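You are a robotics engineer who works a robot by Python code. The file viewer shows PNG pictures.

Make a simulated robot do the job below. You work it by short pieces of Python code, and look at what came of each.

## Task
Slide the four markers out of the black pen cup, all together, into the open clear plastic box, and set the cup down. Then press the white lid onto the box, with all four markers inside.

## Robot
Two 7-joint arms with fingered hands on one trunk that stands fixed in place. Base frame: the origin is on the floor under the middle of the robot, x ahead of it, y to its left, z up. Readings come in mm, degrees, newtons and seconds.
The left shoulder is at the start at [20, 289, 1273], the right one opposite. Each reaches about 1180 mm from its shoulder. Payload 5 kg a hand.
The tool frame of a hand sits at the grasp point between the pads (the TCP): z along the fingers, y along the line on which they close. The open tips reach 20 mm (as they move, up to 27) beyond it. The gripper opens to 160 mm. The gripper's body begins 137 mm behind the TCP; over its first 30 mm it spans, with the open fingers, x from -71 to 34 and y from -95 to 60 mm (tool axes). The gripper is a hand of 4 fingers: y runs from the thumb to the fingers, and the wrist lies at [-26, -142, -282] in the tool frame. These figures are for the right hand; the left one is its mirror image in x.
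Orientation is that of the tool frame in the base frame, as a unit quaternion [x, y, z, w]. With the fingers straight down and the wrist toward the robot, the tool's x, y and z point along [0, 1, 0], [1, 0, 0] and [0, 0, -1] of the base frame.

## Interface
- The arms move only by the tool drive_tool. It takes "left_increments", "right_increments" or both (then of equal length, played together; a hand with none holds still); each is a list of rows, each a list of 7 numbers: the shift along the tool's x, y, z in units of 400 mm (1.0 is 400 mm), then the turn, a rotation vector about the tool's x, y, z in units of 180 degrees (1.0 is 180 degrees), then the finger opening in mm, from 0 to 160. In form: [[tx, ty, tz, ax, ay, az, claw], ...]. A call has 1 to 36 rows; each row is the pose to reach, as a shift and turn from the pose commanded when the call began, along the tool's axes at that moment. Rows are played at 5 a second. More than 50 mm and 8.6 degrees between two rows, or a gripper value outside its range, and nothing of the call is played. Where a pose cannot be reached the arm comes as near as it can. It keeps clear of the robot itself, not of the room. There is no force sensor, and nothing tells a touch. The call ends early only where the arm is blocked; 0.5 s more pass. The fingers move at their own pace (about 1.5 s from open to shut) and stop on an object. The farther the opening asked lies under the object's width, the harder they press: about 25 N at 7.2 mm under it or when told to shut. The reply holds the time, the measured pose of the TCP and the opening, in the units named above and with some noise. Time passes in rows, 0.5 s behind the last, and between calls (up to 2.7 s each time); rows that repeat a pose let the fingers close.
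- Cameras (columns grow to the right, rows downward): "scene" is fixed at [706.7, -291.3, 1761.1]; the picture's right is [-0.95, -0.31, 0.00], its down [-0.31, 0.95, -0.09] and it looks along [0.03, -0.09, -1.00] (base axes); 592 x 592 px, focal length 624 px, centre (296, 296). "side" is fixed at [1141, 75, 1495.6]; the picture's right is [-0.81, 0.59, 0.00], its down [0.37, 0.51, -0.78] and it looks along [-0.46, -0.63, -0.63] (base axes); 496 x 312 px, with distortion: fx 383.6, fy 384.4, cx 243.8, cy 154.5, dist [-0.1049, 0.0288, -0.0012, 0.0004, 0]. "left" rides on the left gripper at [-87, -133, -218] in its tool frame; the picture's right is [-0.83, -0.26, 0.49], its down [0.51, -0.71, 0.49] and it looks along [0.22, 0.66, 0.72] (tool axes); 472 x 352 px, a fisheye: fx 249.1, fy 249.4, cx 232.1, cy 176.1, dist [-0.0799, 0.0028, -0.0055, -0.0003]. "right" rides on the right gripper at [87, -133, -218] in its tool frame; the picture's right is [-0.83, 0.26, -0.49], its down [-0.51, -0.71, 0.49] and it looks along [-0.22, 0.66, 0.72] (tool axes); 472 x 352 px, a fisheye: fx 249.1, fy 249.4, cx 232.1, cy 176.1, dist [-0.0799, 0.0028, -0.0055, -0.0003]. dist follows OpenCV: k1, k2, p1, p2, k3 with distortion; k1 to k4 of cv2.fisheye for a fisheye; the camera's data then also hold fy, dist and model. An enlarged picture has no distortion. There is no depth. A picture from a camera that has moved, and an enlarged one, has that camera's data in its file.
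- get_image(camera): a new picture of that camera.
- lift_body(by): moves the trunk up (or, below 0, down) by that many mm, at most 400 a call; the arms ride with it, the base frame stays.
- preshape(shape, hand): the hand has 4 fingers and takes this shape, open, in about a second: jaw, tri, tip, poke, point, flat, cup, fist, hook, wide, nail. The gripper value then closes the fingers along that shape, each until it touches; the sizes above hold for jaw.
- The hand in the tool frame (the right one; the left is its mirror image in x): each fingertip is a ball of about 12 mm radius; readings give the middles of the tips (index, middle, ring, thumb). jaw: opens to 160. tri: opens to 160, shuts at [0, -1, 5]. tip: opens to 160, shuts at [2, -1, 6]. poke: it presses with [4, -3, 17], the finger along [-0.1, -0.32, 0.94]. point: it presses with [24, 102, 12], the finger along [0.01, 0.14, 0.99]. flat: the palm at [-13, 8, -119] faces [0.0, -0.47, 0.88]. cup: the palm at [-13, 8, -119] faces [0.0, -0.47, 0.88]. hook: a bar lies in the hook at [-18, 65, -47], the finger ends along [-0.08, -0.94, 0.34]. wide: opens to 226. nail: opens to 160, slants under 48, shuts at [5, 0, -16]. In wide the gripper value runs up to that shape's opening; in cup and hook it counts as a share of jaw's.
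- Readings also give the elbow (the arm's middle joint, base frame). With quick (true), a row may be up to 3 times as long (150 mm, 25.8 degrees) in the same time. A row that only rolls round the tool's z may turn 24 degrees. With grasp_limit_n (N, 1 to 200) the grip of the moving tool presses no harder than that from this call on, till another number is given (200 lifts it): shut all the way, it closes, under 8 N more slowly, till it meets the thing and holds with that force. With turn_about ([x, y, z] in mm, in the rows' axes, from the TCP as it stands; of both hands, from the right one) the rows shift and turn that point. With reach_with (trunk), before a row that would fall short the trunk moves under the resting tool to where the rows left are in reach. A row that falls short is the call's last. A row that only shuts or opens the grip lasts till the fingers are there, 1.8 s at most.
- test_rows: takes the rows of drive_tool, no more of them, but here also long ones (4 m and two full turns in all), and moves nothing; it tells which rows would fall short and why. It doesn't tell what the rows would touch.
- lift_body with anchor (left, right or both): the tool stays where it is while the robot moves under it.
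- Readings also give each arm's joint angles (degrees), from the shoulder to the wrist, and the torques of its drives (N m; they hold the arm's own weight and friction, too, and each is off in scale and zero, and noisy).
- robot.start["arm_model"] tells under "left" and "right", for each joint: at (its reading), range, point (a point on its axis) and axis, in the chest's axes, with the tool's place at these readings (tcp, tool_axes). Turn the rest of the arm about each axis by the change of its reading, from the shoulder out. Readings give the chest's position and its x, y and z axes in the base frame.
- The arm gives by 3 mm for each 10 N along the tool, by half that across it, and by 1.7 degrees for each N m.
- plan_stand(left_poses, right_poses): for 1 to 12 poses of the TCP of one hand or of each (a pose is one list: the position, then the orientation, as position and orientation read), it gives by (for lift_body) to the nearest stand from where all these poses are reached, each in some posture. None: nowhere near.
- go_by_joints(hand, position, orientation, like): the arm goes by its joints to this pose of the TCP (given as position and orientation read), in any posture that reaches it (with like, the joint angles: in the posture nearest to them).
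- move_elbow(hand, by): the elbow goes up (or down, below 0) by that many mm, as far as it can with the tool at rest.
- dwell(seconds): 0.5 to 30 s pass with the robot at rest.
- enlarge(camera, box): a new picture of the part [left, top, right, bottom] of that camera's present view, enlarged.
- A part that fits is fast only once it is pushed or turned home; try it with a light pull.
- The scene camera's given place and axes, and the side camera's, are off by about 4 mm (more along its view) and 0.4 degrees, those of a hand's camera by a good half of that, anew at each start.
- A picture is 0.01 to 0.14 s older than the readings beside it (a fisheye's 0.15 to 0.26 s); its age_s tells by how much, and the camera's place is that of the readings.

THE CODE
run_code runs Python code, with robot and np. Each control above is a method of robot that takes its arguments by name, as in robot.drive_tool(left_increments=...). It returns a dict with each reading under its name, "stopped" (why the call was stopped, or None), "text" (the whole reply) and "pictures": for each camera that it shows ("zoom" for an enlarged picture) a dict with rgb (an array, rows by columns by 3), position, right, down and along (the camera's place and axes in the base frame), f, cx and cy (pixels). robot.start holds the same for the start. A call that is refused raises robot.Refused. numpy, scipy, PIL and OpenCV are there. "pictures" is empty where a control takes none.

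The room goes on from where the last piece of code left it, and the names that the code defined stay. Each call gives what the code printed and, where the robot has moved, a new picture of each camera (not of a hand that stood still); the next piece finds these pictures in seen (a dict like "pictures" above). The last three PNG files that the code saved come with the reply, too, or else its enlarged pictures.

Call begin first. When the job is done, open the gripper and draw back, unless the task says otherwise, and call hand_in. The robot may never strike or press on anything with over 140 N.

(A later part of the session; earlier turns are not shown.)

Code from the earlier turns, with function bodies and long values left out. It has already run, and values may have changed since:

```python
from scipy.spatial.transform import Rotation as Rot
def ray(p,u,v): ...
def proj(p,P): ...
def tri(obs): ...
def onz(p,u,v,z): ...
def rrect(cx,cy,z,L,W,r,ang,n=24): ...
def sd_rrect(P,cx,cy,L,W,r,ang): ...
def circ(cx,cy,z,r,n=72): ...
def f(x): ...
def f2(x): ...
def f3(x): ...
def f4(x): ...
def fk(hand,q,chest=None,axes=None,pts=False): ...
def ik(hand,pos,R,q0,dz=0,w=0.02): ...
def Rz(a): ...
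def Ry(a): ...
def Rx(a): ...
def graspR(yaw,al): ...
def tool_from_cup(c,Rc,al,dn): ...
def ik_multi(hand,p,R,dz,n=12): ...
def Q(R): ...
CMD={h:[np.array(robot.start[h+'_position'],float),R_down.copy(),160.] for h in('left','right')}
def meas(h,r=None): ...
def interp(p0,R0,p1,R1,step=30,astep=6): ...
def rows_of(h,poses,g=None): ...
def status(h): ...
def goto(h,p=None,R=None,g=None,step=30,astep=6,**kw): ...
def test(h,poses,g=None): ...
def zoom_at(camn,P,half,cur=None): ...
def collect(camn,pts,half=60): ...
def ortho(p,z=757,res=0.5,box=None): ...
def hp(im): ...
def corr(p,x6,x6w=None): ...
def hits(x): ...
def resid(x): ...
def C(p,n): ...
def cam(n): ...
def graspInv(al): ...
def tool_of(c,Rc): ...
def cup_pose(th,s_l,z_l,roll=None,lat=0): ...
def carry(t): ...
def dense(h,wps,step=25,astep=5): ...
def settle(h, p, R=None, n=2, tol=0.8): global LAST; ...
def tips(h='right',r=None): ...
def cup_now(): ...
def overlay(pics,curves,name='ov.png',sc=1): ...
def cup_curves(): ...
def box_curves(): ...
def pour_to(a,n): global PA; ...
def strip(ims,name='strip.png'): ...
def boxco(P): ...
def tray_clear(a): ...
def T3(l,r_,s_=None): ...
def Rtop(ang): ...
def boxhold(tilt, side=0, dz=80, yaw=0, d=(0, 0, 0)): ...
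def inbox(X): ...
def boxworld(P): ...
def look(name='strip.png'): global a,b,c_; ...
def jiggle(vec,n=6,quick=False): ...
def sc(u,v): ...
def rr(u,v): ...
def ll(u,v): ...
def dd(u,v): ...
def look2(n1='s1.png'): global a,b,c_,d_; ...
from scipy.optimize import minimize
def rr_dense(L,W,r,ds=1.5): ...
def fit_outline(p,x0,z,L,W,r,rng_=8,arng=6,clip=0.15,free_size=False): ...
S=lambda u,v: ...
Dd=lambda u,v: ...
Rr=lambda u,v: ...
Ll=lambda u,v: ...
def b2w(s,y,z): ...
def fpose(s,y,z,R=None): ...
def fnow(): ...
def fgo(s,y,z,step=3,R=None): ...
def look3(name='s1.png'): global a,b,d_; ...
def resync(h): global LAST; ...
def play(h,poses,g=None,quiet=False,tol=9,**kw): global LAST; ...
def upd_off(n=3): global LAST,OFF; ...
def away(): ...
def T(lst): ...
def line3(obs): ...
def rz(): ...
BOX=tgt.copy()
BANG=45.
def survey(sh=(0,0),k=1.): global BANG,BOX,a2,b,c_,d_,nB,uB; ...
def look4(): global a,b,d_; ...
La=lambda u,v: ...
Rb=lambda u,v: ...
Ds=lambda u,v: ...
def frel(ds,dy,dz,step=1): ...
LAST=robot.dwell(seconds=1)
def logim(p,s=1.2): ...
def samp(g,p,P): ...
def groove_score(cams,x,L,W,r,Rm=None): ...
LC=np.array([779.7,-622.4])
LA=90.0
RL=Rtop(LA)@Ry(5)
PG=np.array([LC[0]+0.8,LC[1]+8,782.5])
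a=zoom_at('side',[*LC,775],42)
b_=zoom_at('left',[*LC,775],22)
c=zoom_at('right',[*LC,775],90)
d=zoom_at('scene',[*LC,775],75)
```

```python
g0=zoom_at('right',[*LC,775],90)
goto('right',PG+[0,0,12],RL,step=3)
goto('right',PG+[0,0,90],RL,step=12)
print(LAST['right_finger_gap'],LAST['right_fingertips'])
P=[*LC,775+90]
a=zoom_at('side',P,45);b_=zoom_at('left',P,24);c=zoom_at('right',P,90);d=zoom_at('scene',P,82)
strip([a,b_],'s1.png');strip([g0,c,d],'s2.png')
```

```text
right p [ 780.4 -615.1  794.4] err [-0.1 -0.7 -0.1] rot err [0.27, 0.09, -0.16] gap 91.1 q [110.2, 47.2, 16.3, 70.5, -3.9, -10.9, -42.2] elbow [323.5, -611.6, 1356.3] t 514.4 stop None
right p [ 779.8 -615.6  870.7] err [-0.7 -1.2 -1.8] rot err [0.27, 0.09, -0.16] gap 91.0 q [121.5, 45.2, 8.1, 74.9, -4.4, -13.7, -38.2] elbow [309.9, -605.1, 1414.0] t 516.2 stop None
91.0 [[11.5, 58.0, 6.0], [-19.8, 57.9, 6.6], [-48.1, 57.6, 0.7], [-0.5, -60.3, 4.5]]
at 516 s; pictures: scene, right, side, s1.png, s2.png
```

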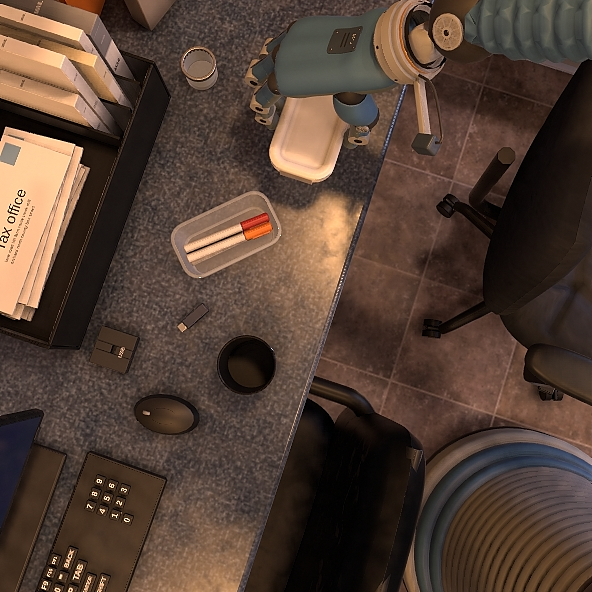

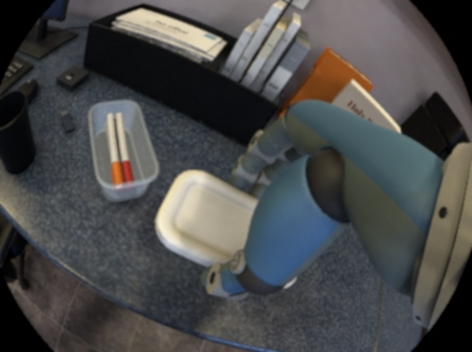

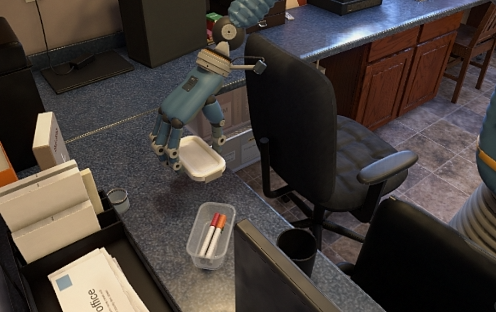

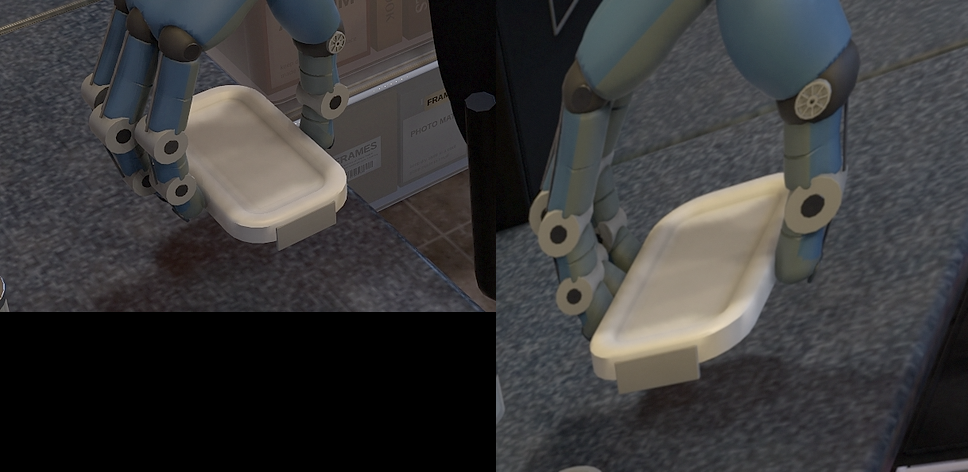

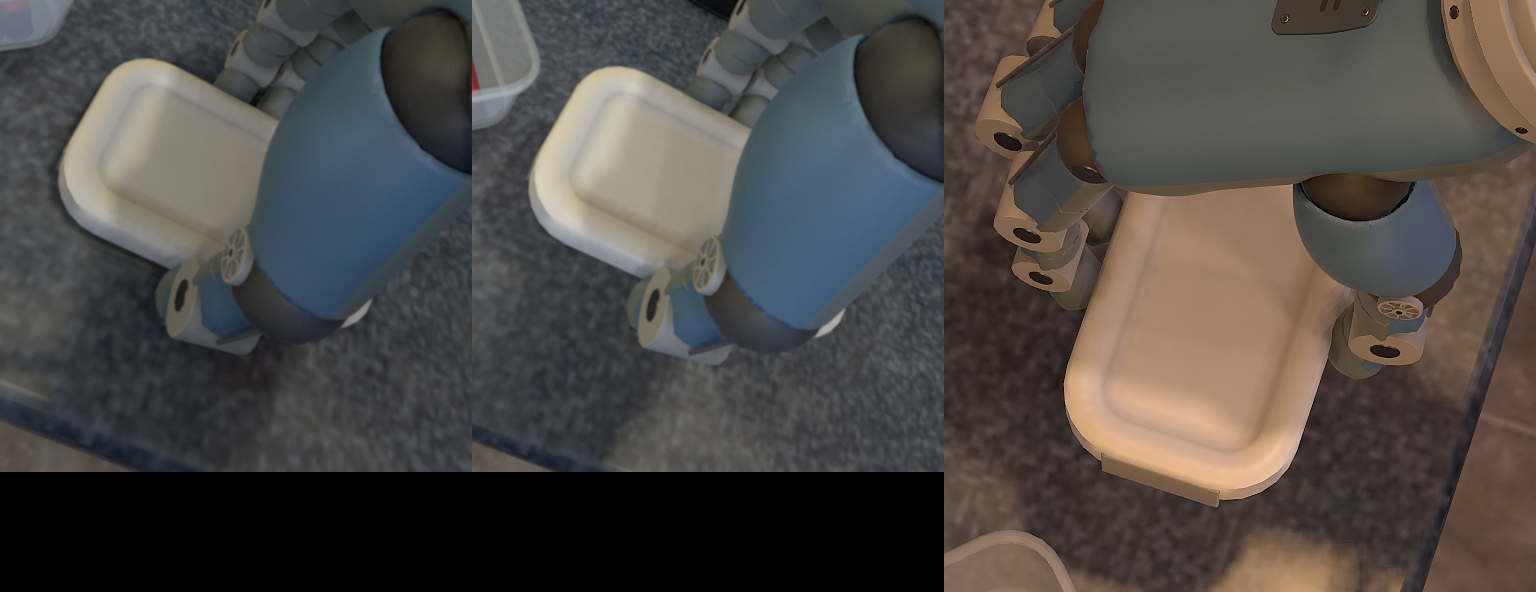

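```python
La,Lb,Lc,Ld2=a,b_,c,d
pH,RH=meas('right')
def lid_score(cams,P,Rm,L=137.7,W=64.9,r=13.6):
    return groove_score(cams,np.r_[P,0],L,W,r,Rm)
def fit_lid(pics,P0,R0,free=6):
    cams=[(C(p,n),logim(p)) for p,n in pics]
    def f(x): 
        rv=np.radians(x[3:6]) if free==6 else np.radians([0,0,x[3]])
        return -lid_score(cams,P0+x[:3],Rot.from_rotvec(rv).as_matrix()@R0)
    best=None;rs=np.random.RandomState(0)
    for k in range(8):
        x0=rs.randn(free)*(1.2 if k else 0)
        s=minimize(f,x0,method='Nelder-Mead',options={'initial_simplex':np.vstack([x0,x0+np.eye(free)*1.2]),'xatol':.03,'fatol':1e-6,'maxfev':900})
        if best is None or s.fun<best.fun:best=s
    x=best.x;rv=np.radians(x[3:6]) if free==6 else np.radians([0,0,x[3]])
    return P0+x[:3],Rot.from_rotvec(rv).as_matrix()@R0,-best.fun,x
P0=np.array([780,-623.5,782.6+88])
Pl,Rl,sc_,x=fit_lid([(La,'side'),(Lb,'left'),(Lc,'right'),(Ld2,'scene')],P0,Rz(90));print(np.round(Pl,1),np.round(x,2),sc_, 'rel',np.round(Pl-pH,1))
def lidcurves(P,Rm,z1=-4,z0=-17):
    out=[]
    for (L,W,r,z,col) in((137.7,64.9,13.6,0,(0,255,0)),(171,98,31,z1,(255,0,0)),(171,98,31,z0,(0,200,255))):
        Q_,N=rr_dense(L,W,r,5);out.append((np.c_[Q_,np.full(len(Q_),z)]@Rm.T+P,col))
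    return out
overlay([(La,'side'),(Lb,'left')],lidcurves(Pl,Rl),'o1.png',2)
overlay([(Lc,'right'),(Ld2,'scene')],lidcurves(Pl,Rl),'o2.png',1.6)
Pb=np.r_[BOX,800]
Bs=zoom_at('scene',Pb,70);Bd=zoom_at('side',Pb,45);Bl=zoom_at('left',Pb,30);Br=zoom_at('right',Pb,62)
xb,s_=fit_outline(C(Bs,'scene'),[*BOX,BANG],817,163.6,91,27.9,4,2,clip=0.5);print(xb,s_)
Q_,N=rr_dense(163.6,91,27.9,5)
rim=np.c_[Q_,np.zeros(len(Q_))]@Rz(xb[2]).T+[xb[0],xb[1],817]
overlay([(Bs,'scene'),(Bd,'side'),(Bl,'left'),(Br,'right')],[(rim,(255,0,0))],'o3.png',1)
```

```text
[ 779.9 -623.6  872.7] [-0.1 -0.1  2.1  0.5  0.7  0.7] 0.02474452555179596 rel [ 0.1 -8.   2. ]
[ 855.7 -432.8   44.3] 0.4034561812877655
at 516 s; pictures: o1.png, o2.png
```

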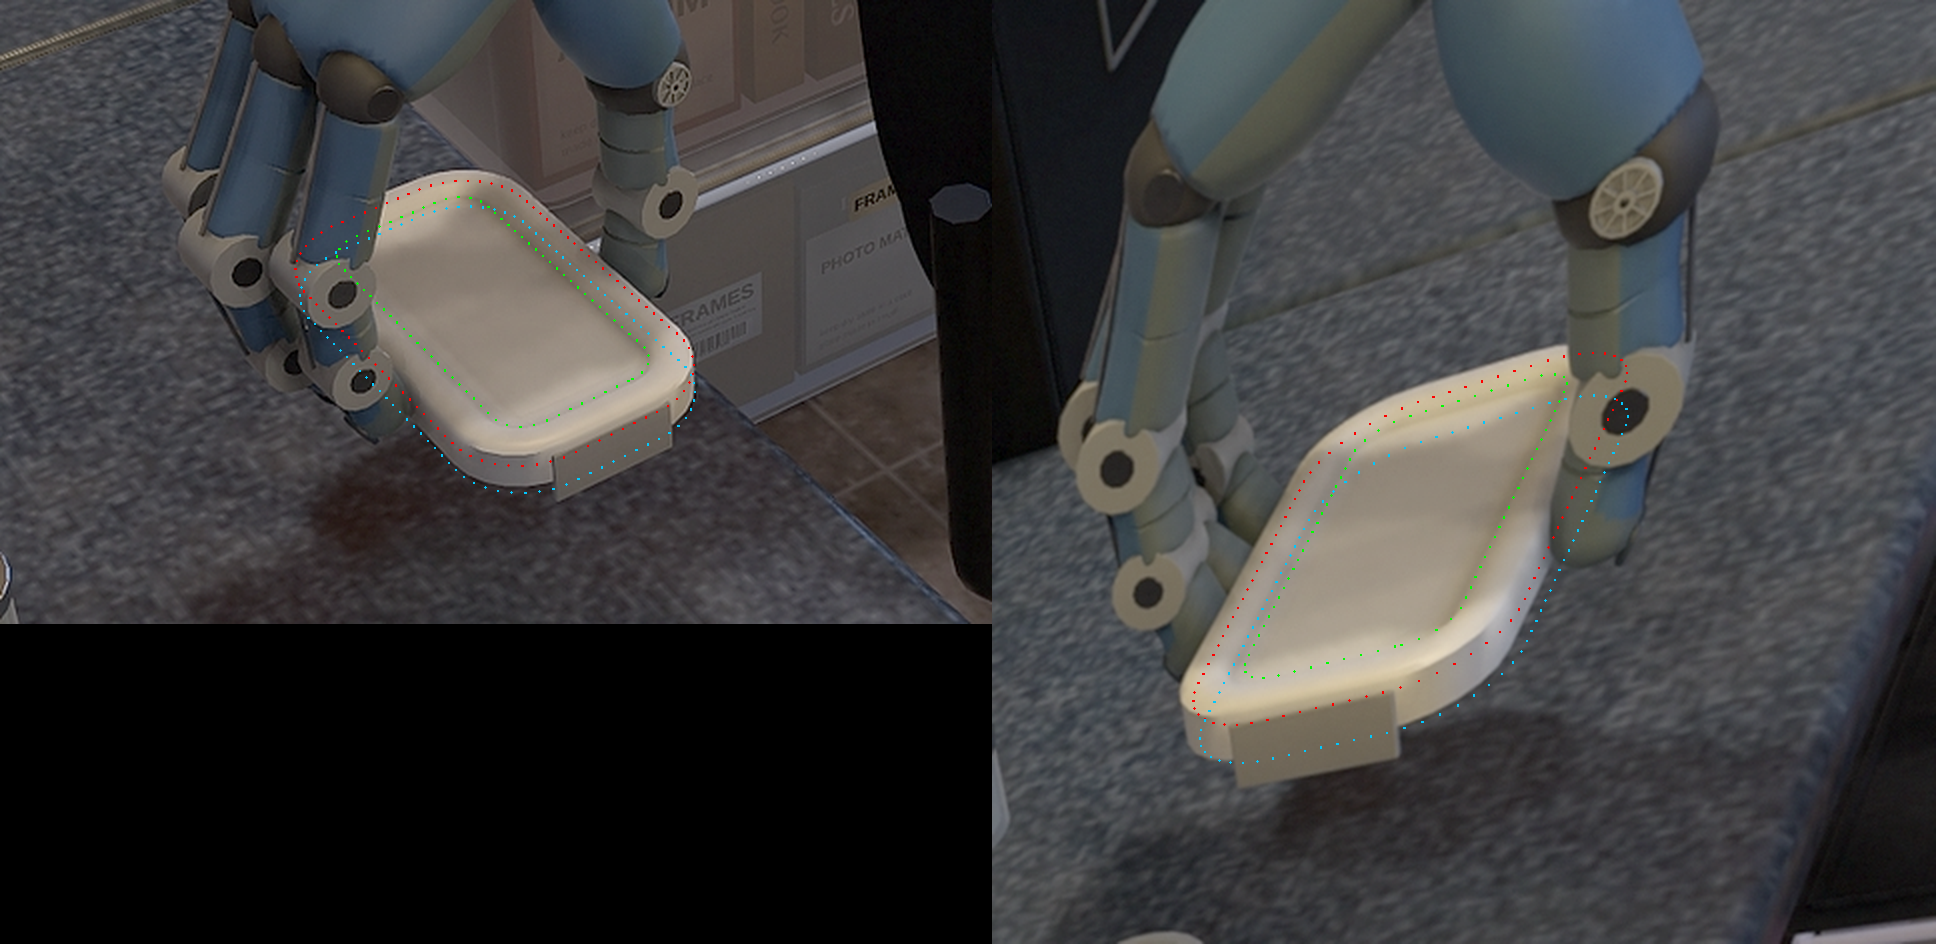

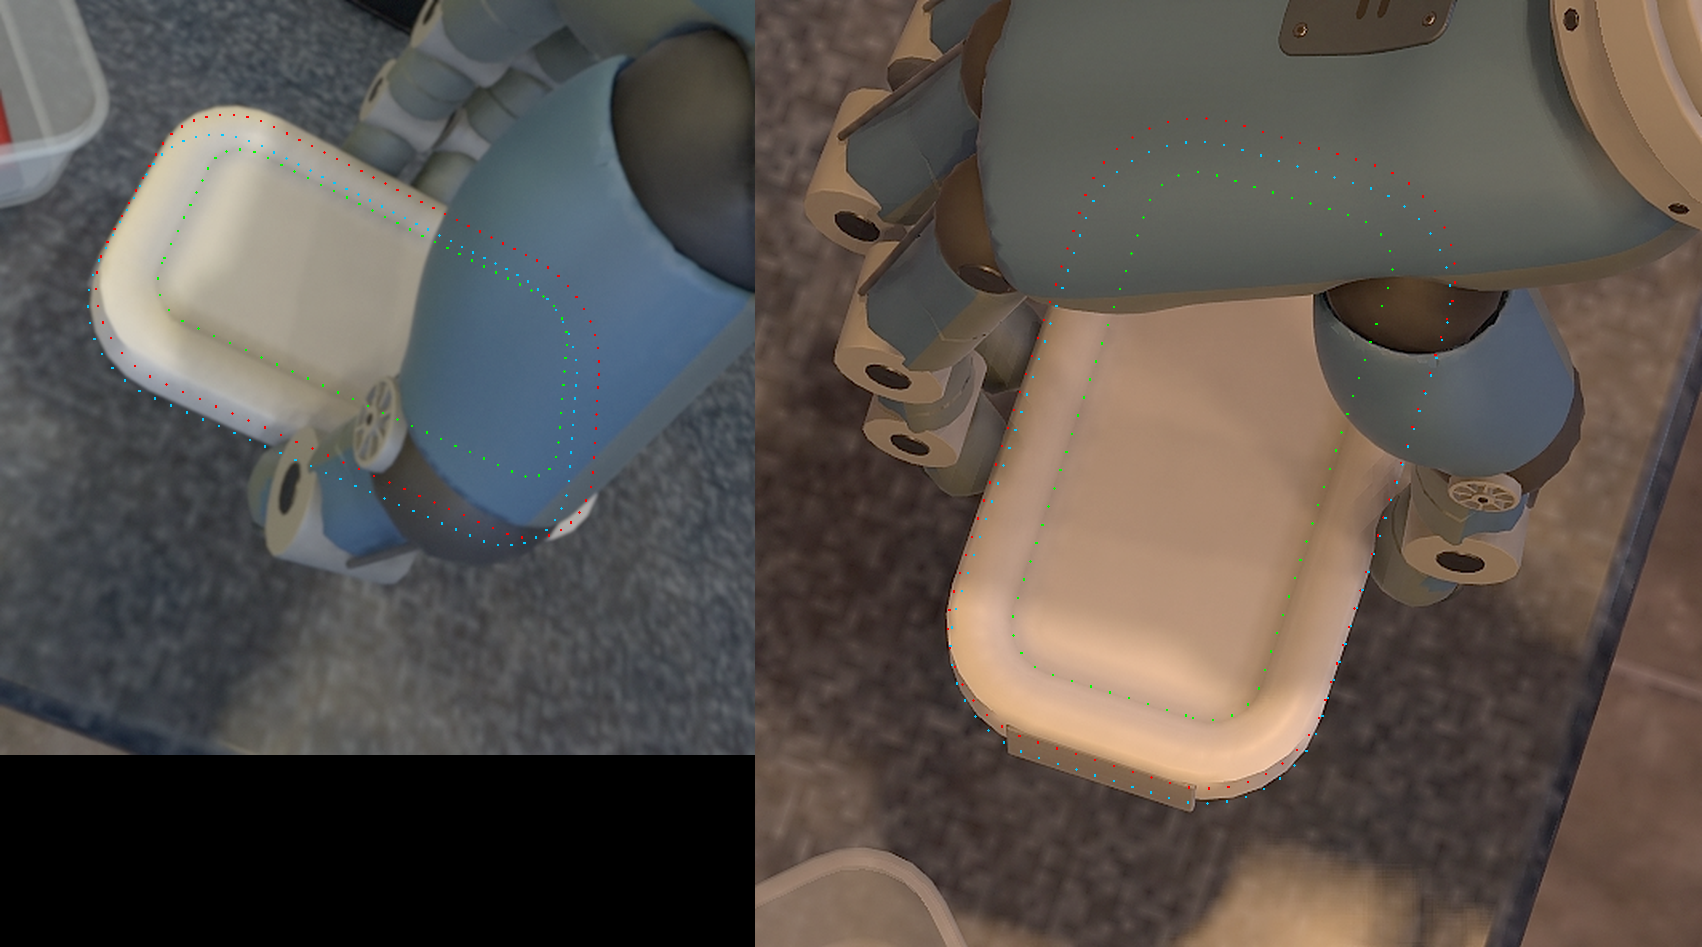

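```python
# lid pose in the hand
TLp=RH.T@(Pl-pH);TLR=RH.T@Rz(90.5)
def hand_for(Plid,ang,Rt=np.eye(3)):
    Rh=Rt@Rz(ang)@TLR.T
    return np.array(Plid,float)-Rh@TLp,Rh
p1,R1=hand_for([*BOX,885],BANG)
ps=interp(CMD['right'][0],CMD['right'][1],CMD['right'][0]+[0,0,12],RL,12,4)+interp(CMD['right'][0]+[0,0,12],RL,p1,R1,16,3.5)
r=test('right',ps);print(r['text'][:200])
play('right',ps)
p2,R2=hand_for([*BOX,857],BANG)
goto('right',p2,R2,step=7)
robot.dwell(seconds=1.0)
def look(z,k=1.):
    global La,Lb,Lc,Ld2
    P=[*BOX,z]
    La=zoom_at('side',P,50*k);Lb=zoom_at('left',P,34*k);Lc=zoom_at('right',P,90*k);Ld2=zoom_at('scene',P,78*k)
look(830)
pH2,RH2=meas('right')
Pp=pH2+RH2@TLp;Rp=RH2@TLR
Pl2,Rl2,sc_,x=fit_lid([(La,'side'),(Lb,'left'),(Lc,'right'),(Ld2,'scene')],Pp,Rp);print(np.round(Pp,1),np.round(Pl2,1),np.round(x,2),sc_)
cv=lidcurves(Pl2,Rl2,-0.5,-14.5)+[(rim,(255,255,0))]
overlay([(La,'side'),(Lb,'left')],cv,'o1.png',2)
overlay([(Lc,'right'),(Ld2,'scene')],cv,'o2.png',1.6)
overlay([(Bs,'scene'),(Bd,'side'),(Bl,'left'),(Br,'right')],[(rim,(255,0,0))],'o3.png',1)
```

```text
every row is in reach
right fingertips at the last pose, as now bent (base frame): [[910.0, -462.0, 878.0], [888.0, -482.0, 874.0], [867.0, -502.0, 878.0], [820.0, -384.0, 878.0]]
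every row is in reach
right fingertips at the last pose, as now bent (base frame): [[910.0, -462.0, 878.0], [888.0, -482.0, 874.0], [867.0, -502.0, 878.0], [820.0, -384.0, 878.0]]
right p [ 860.4 -427.8  882.7] err [-0.9 -0.6 -0.3] rot err [-0.04, 0.15, 0.11] gap 91.0 q [112.8, -14.9, -31.2, 78.9, 38.1, -12.1, 21.3] elbow [433.1, -189.7, 1420.7] t 520.5 stop None
right p [ 861.5 -428.   854.9] err [ 0.2 -0.8 -0.1] rot err [0.11, 0.09, 0.11] gap 91.0 q [110.2, -14.4, -31.0, 77.8, 38.2, -10.5, 21.9] elbow [443.2, -193.8, 1399.4] t 522.1 stop None
[ 855.8 -433.6  856.9] [ 856.1 -433.4  853.4] [ 0.2  0.2 -3.5 -0.6  0.2 -0.6] 0.02555782161653042
at 523 s; pictures: scene, right, side, o1.png, o2.png
```

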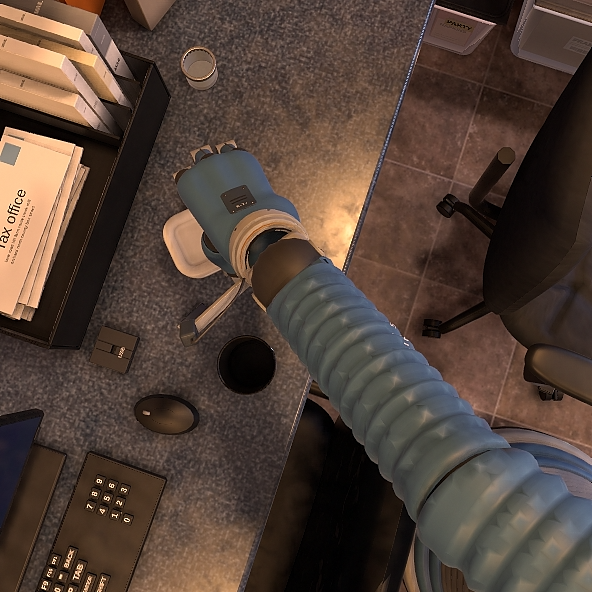

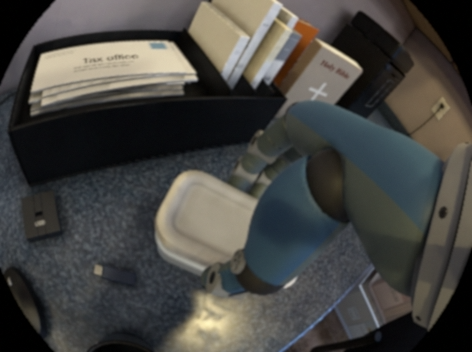

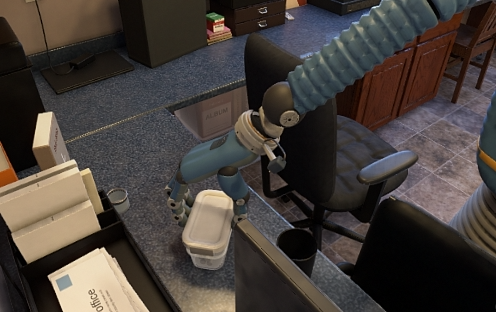

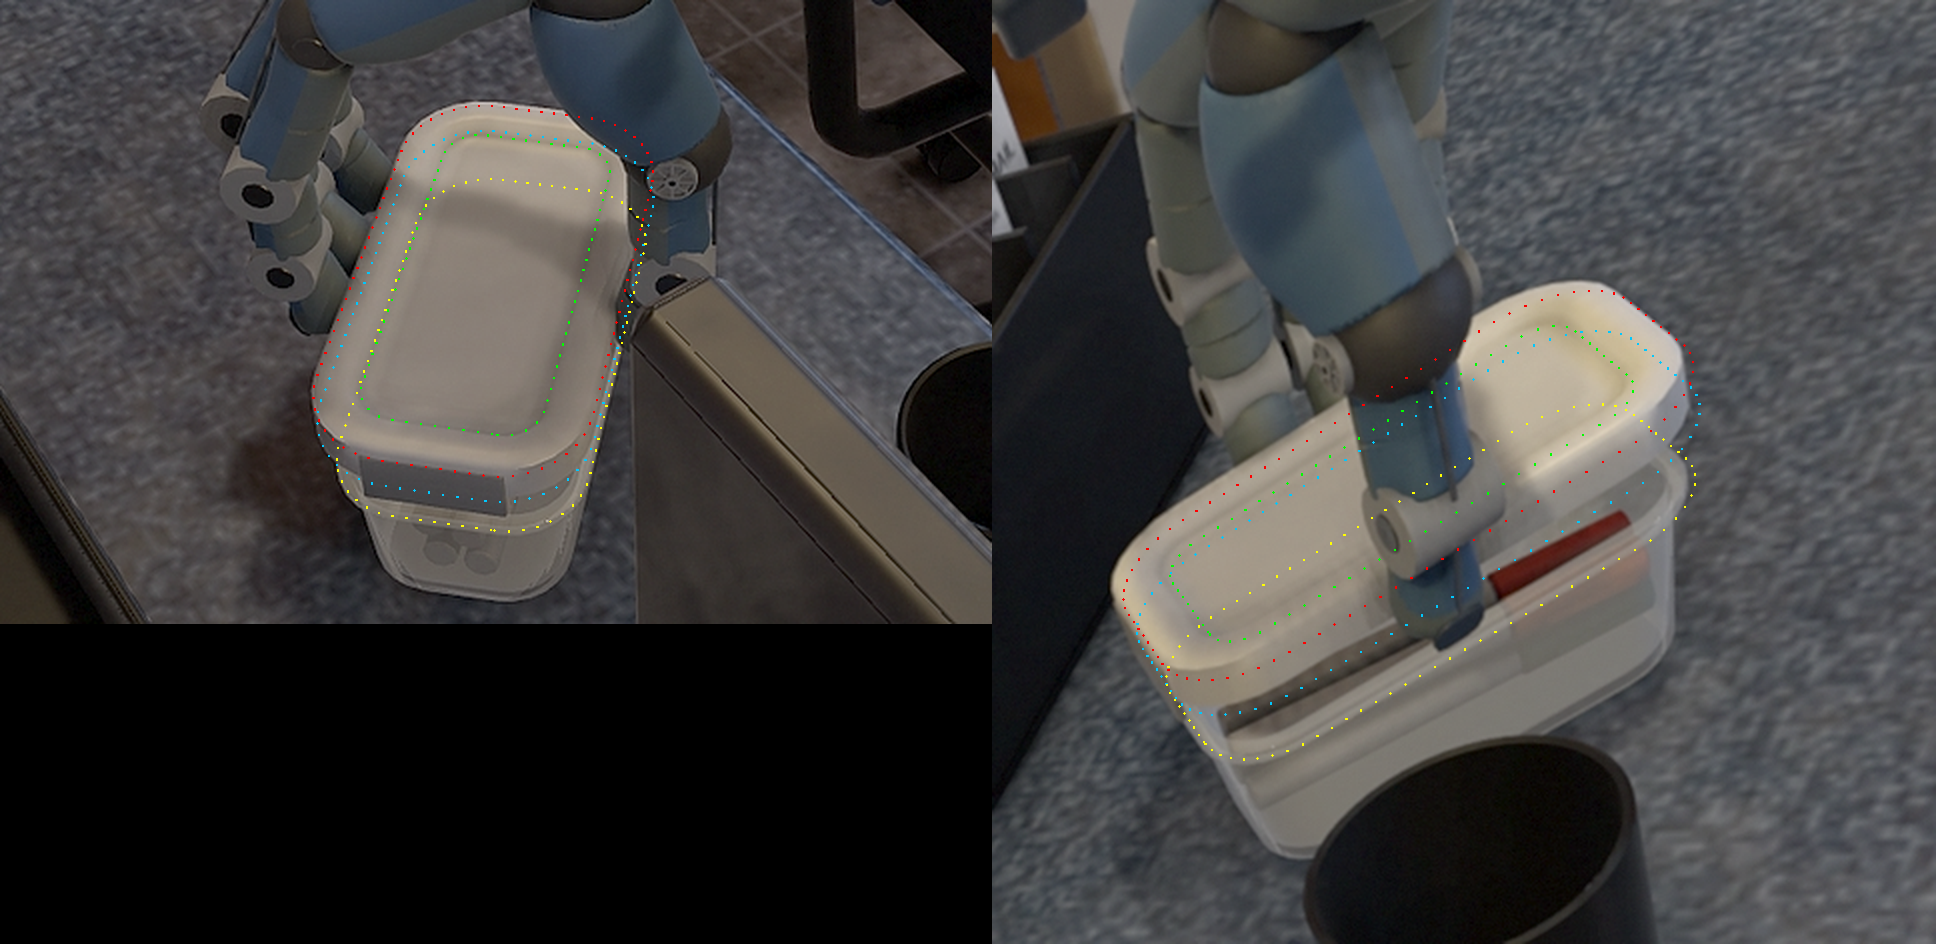

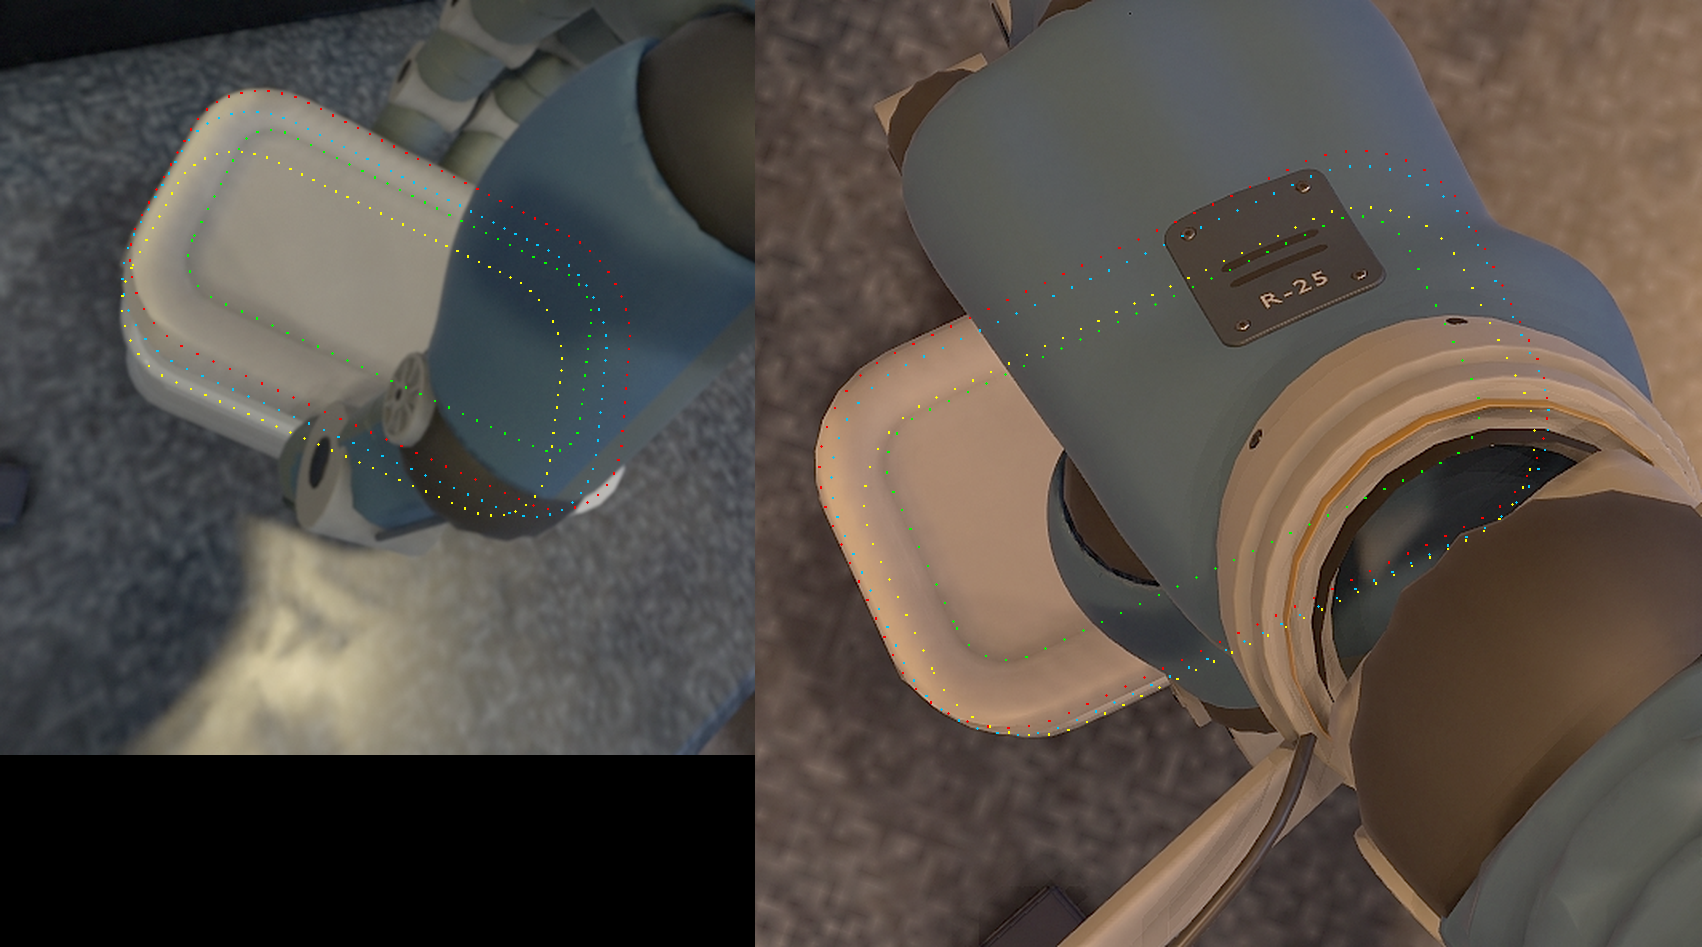

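View /tmp/o3.png

```text
The path /tmp/o3.png does not exist. Please provide a valid path.
```

```python
import os;print(os.getcwd())
overlay([(Bs,'scene'),(Bd,'side')],[(rim,(255,0,0))],'o3.png',1.7)
overlay([(Bl,'left'),(Br,'right')],[(rim,(255,0,0))],'o4.png',1.9)
```

```text
/workdir/runs/start0
at 523 s; pictures: o3.png, o4.png
```

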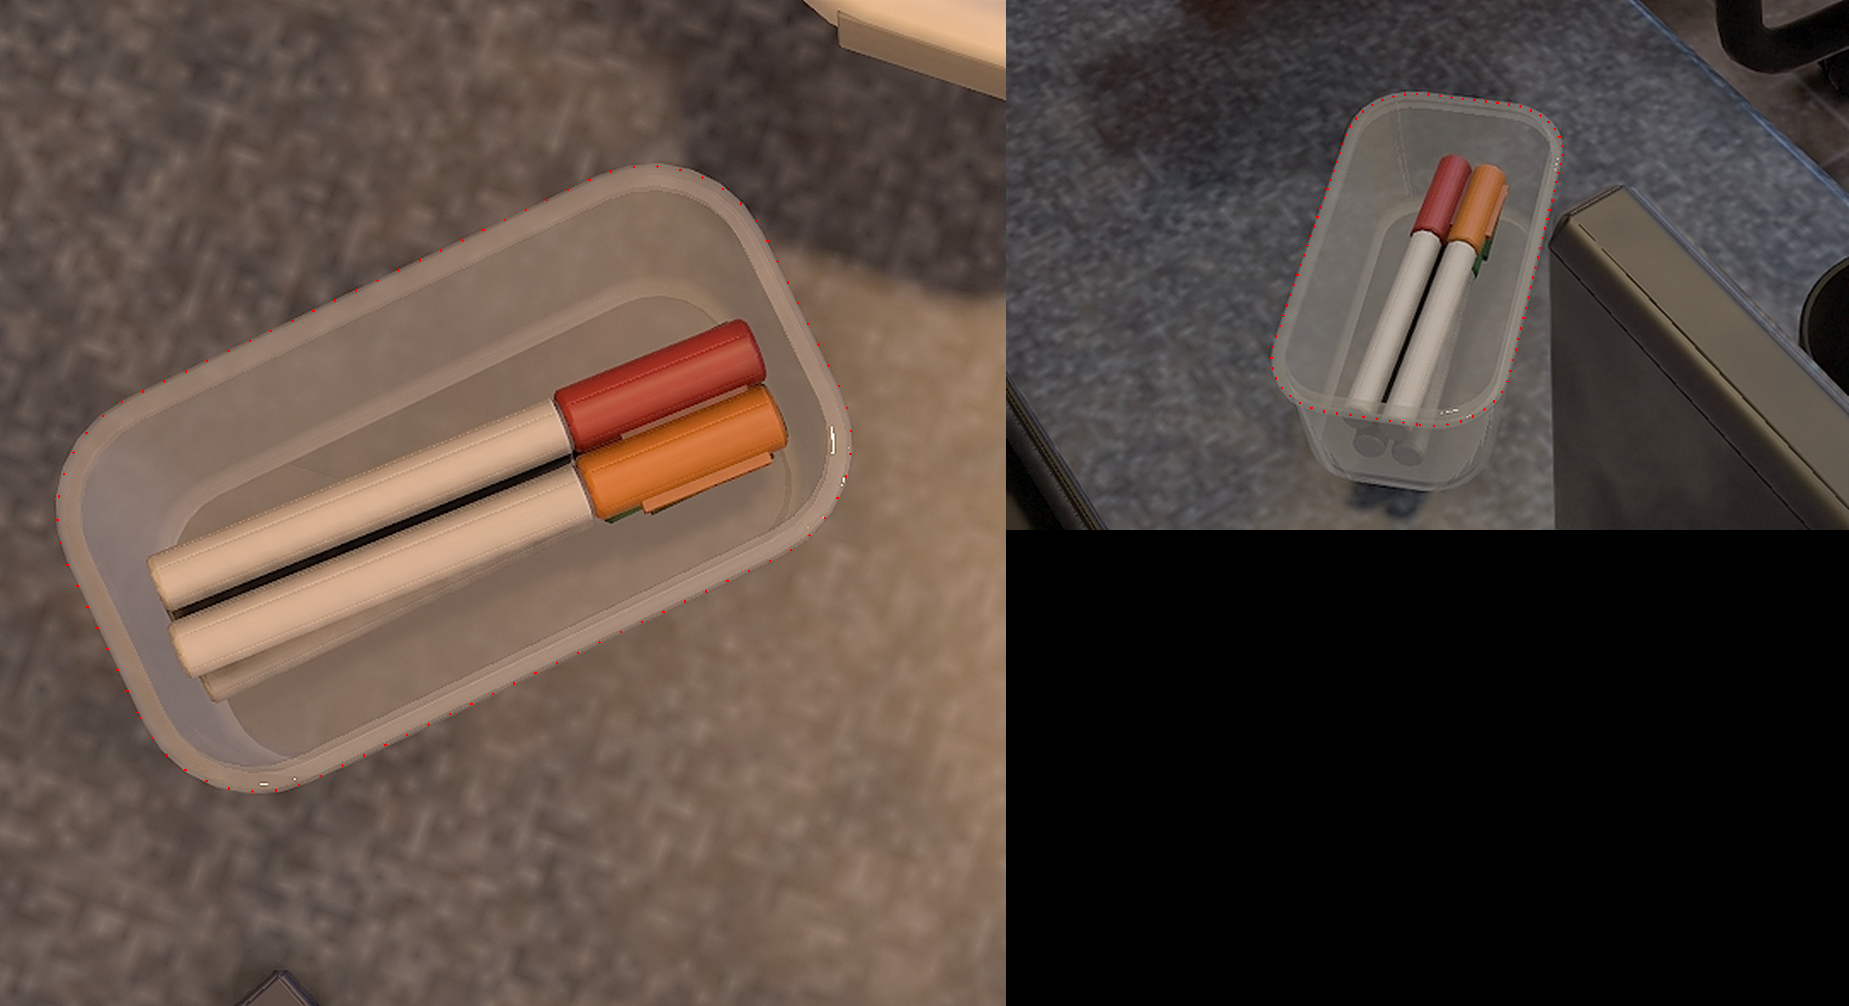

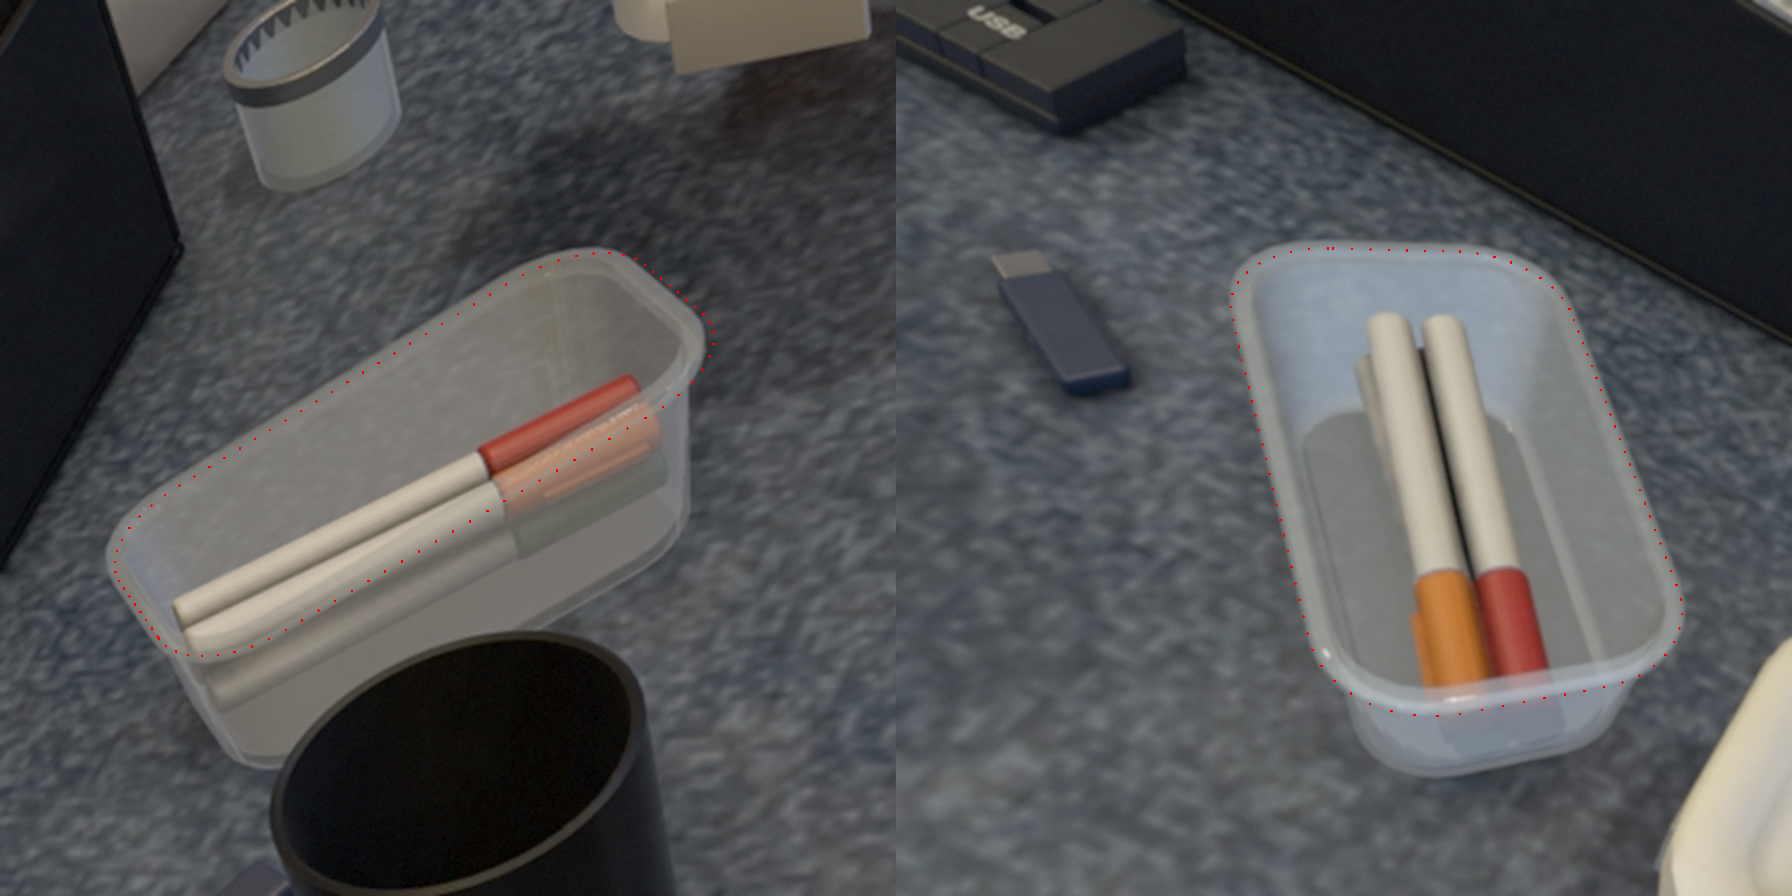

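```python
Rc=Rot.from_rotvec(np.radians([0.3,-0.1,0.3])).as_matrix()@R2
pc=p2+[-0.3,0.5,0]
def down(z,step=2,hold=1):
    ps=interp(CMD['right'][0],CMD['right'][1],np.r_[pc[:2],z],Rc,step,2)
    play('right',ps+ps[-1:]*hold,quiet=True,tol=20)
    p,R=meas('right');print('cmd',z,'p',np.round(p,1),'err',np.round(p-CMD['right'][0],1),'rot',np.round(np.degrees(Rot.from_matrix(R@Rc.T).as_rotvec()),2),'gap',LAST['right_finger_gap'],'tq',LAST['right_joint torques'])
def check(z=815,k=0.9,ov=True):
    global Pl2,Rl2
    look(z,k)
    pH2,RH2=meas('right');Pp=pH2+RH2@TLp-[0,0,2.5];Rp=RH2@TLR
    Pl2,Rl2,sc_,x=fit_lid([(La,'side'),(Lb,'left'),(Lc,'right'),(Ld2,'scene')],Pp,Rp);print('pred',np.round(Pp,1),'fit',np.round(Pl2,1),'rv vs box',np.round(np.degrees(Rot.from_matrix(Rz(BANG).T@Rl2).as_rotvec()),1),round(sc_,3))
    cv=(lidcurves(Pl2,Rl2,-0.5,-14.5)[2:]+[(rim,(255,255,0))]) if ov else []
    overlay([(La,'side'),(Lb,'left')],cv,'o1.png',2)
    overlay([(Lc,'right'),(Ld2,'scene')],cv,'o2.png',1.2)
down(848);down(842);down(836)
check()
```

```text
cmd 848 p [ 861.  -427.9  846.6] err [-0.  -1.2 -1.4] rot [-0.2  0.3 -0.2] gap 91.0 tq [54.24, -1.11, -14.5, -11.31, 0.13, 4.4, 0.52]
cmd 842 p [ 860.9 -428.6  842.4] err [-0.1 -1.9  0.4] rot [-0.2  0.3 -0.2] gap 91.0 tq [52.82, 0.02, -15.46, -10.76, 0.16, 4.22, 0.45]
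cmd 836 p [ 862.3 -428.7  836.6] err [ 1.3 -2.   0.6] rot [-0.2  0.3 -0.2] gap 91.0 tq [53.36, 0.6, -14.98, -11.55, 0.13, 4.2, 0.38]
pred [ 856.6 -434.3  836.2] fit [ 855.7 -433.9  834.9] rv vs box [-0.3  0.5 -0.5] 0.027
at 526 s; pictures: scene, right, side, o1.png, o2.png
```

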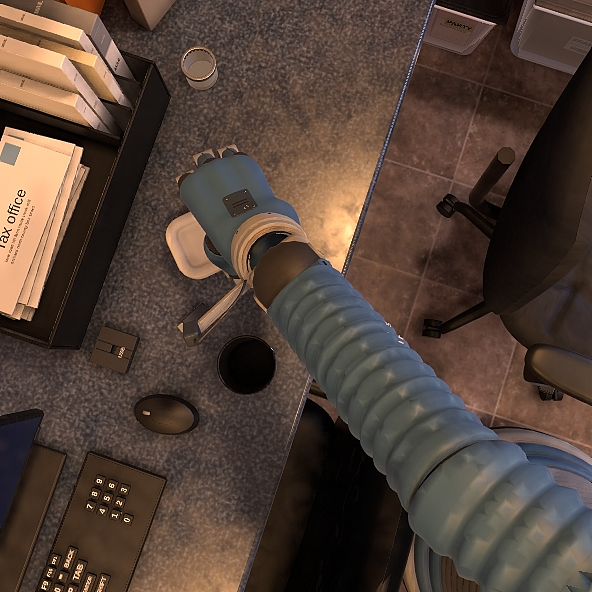

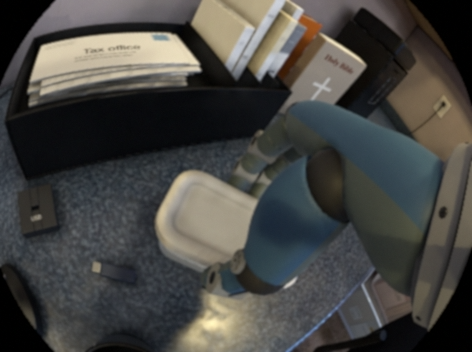

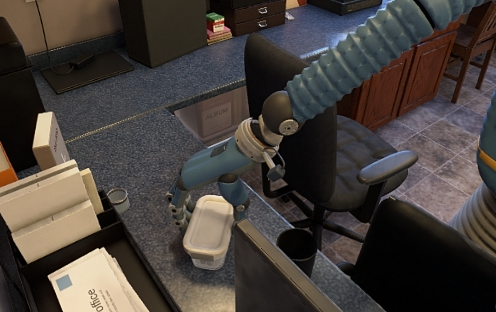

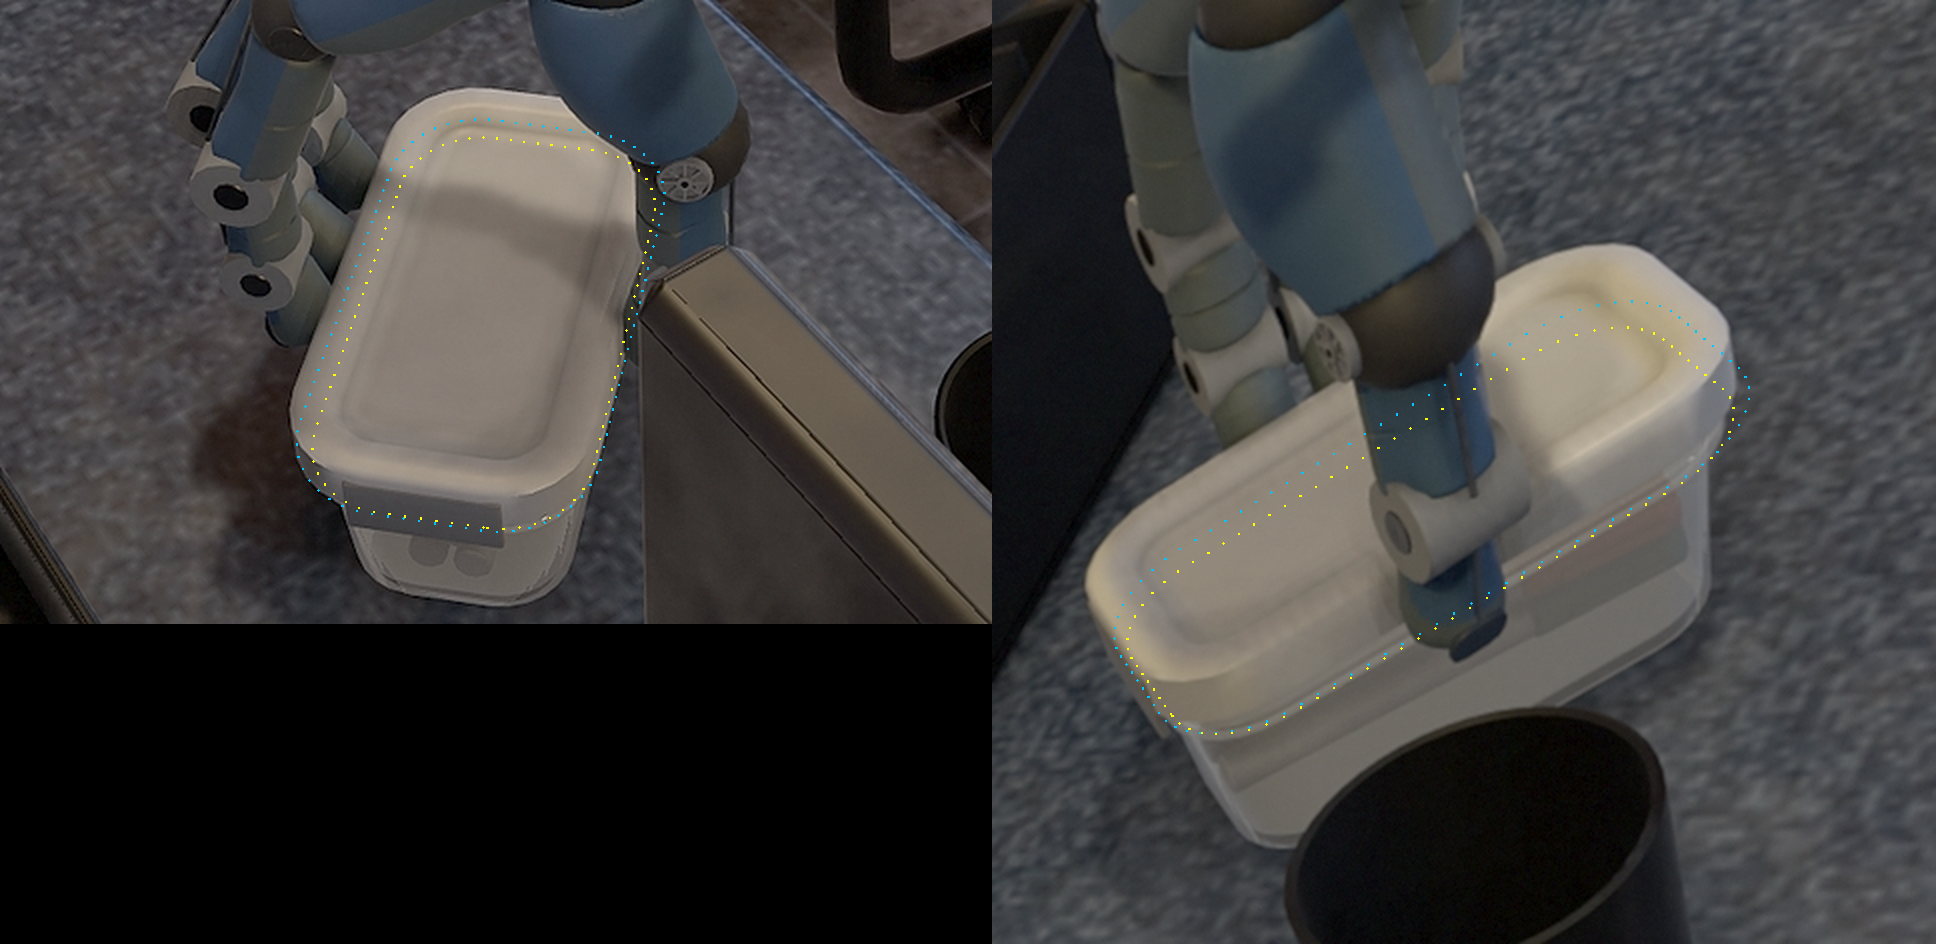

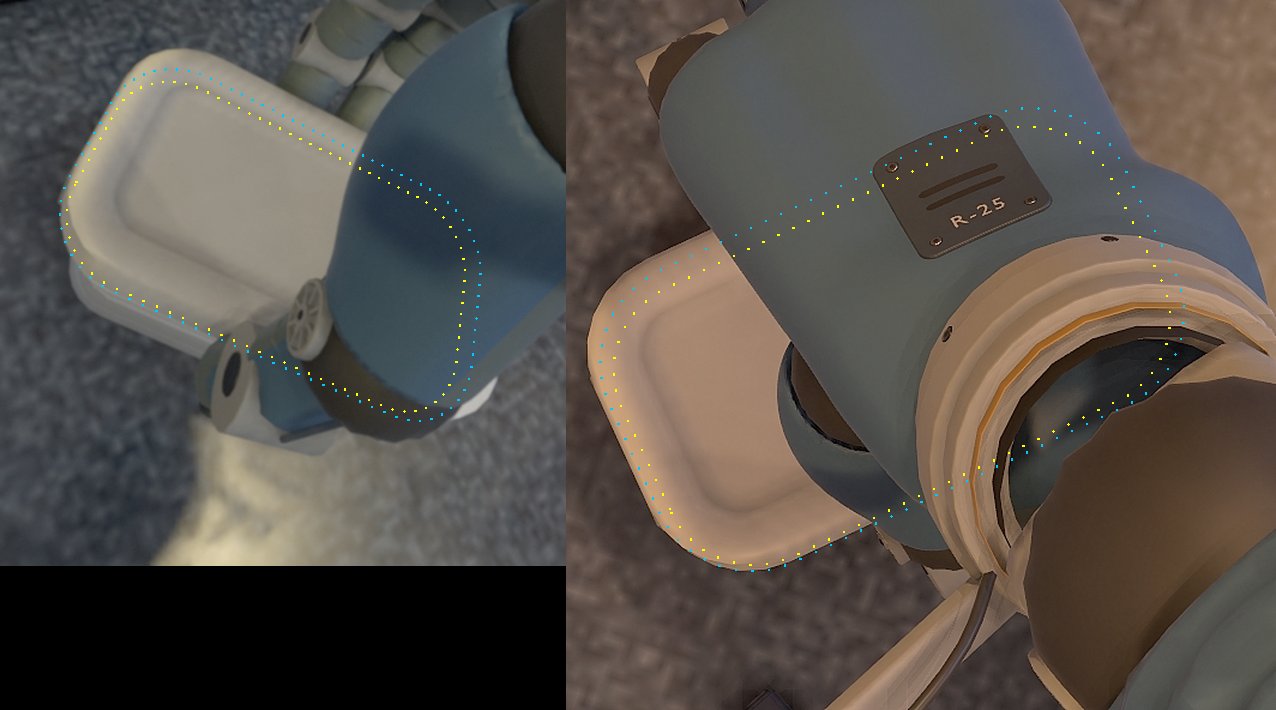

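```python
pc=pc+[-0.6,1.4,0]
down(835.5,hold=2)
for z in (832,829,826,823):
    down(z,1.5,2)
check()
```

```text
cmd 835.5 p [ 861.  -426.9  835.2] err [ 0.6 -1.6 -0.3] rot [-0.2  0.2 -0.3] gap 90.6 tq [52.02, -0.7, -15.3, -10.99, 0.12, 4.09, 0.48]
cmd 832 p [ 859.  -426.   832.6] err [-1.4 -0.7  0.6] rot [-0.5  0.3 -0.3] gap 90.6 tq [51.34, 0.16, -14.47, -10.13, 0.05, 4.02, 0.45]
cmd 829 p [ 860.9 -427.   831. ] err [ 0.5 -1.7  2. ] rot [-0.6  0.  -0.2] gap 90.1 tq [48.36, 0.06, -12.8, -9.22, 0.13, 3.0, 0.39]
cmd 826 p [ 860.3 -426.   826. ] err [-0.1 -0.7  0. ] rot [ 0.1  0.2 -0.2] gap 90.1 tq [52.94, -0.06, -14.63, -10.24, 0.19, 4.07, 0.38]
cmd 823 p [ 861.2 -427.1  824. ] err [ 0.8 -1.8  1. ] rot [ 0.   0.3 -0.2] gap 90.1 tq [53.92, -0.78, -15.05, -11.02, 0.18, 4.3, 0.52]
pred [ 855.5 -432.7  823.5] fit [ 855.7 -431.1  824.4] rv vs box [-0.4  0.2 -1. ] 0.029
at 531 s; pictures: scene, right, side, o1.png, o2.png
```

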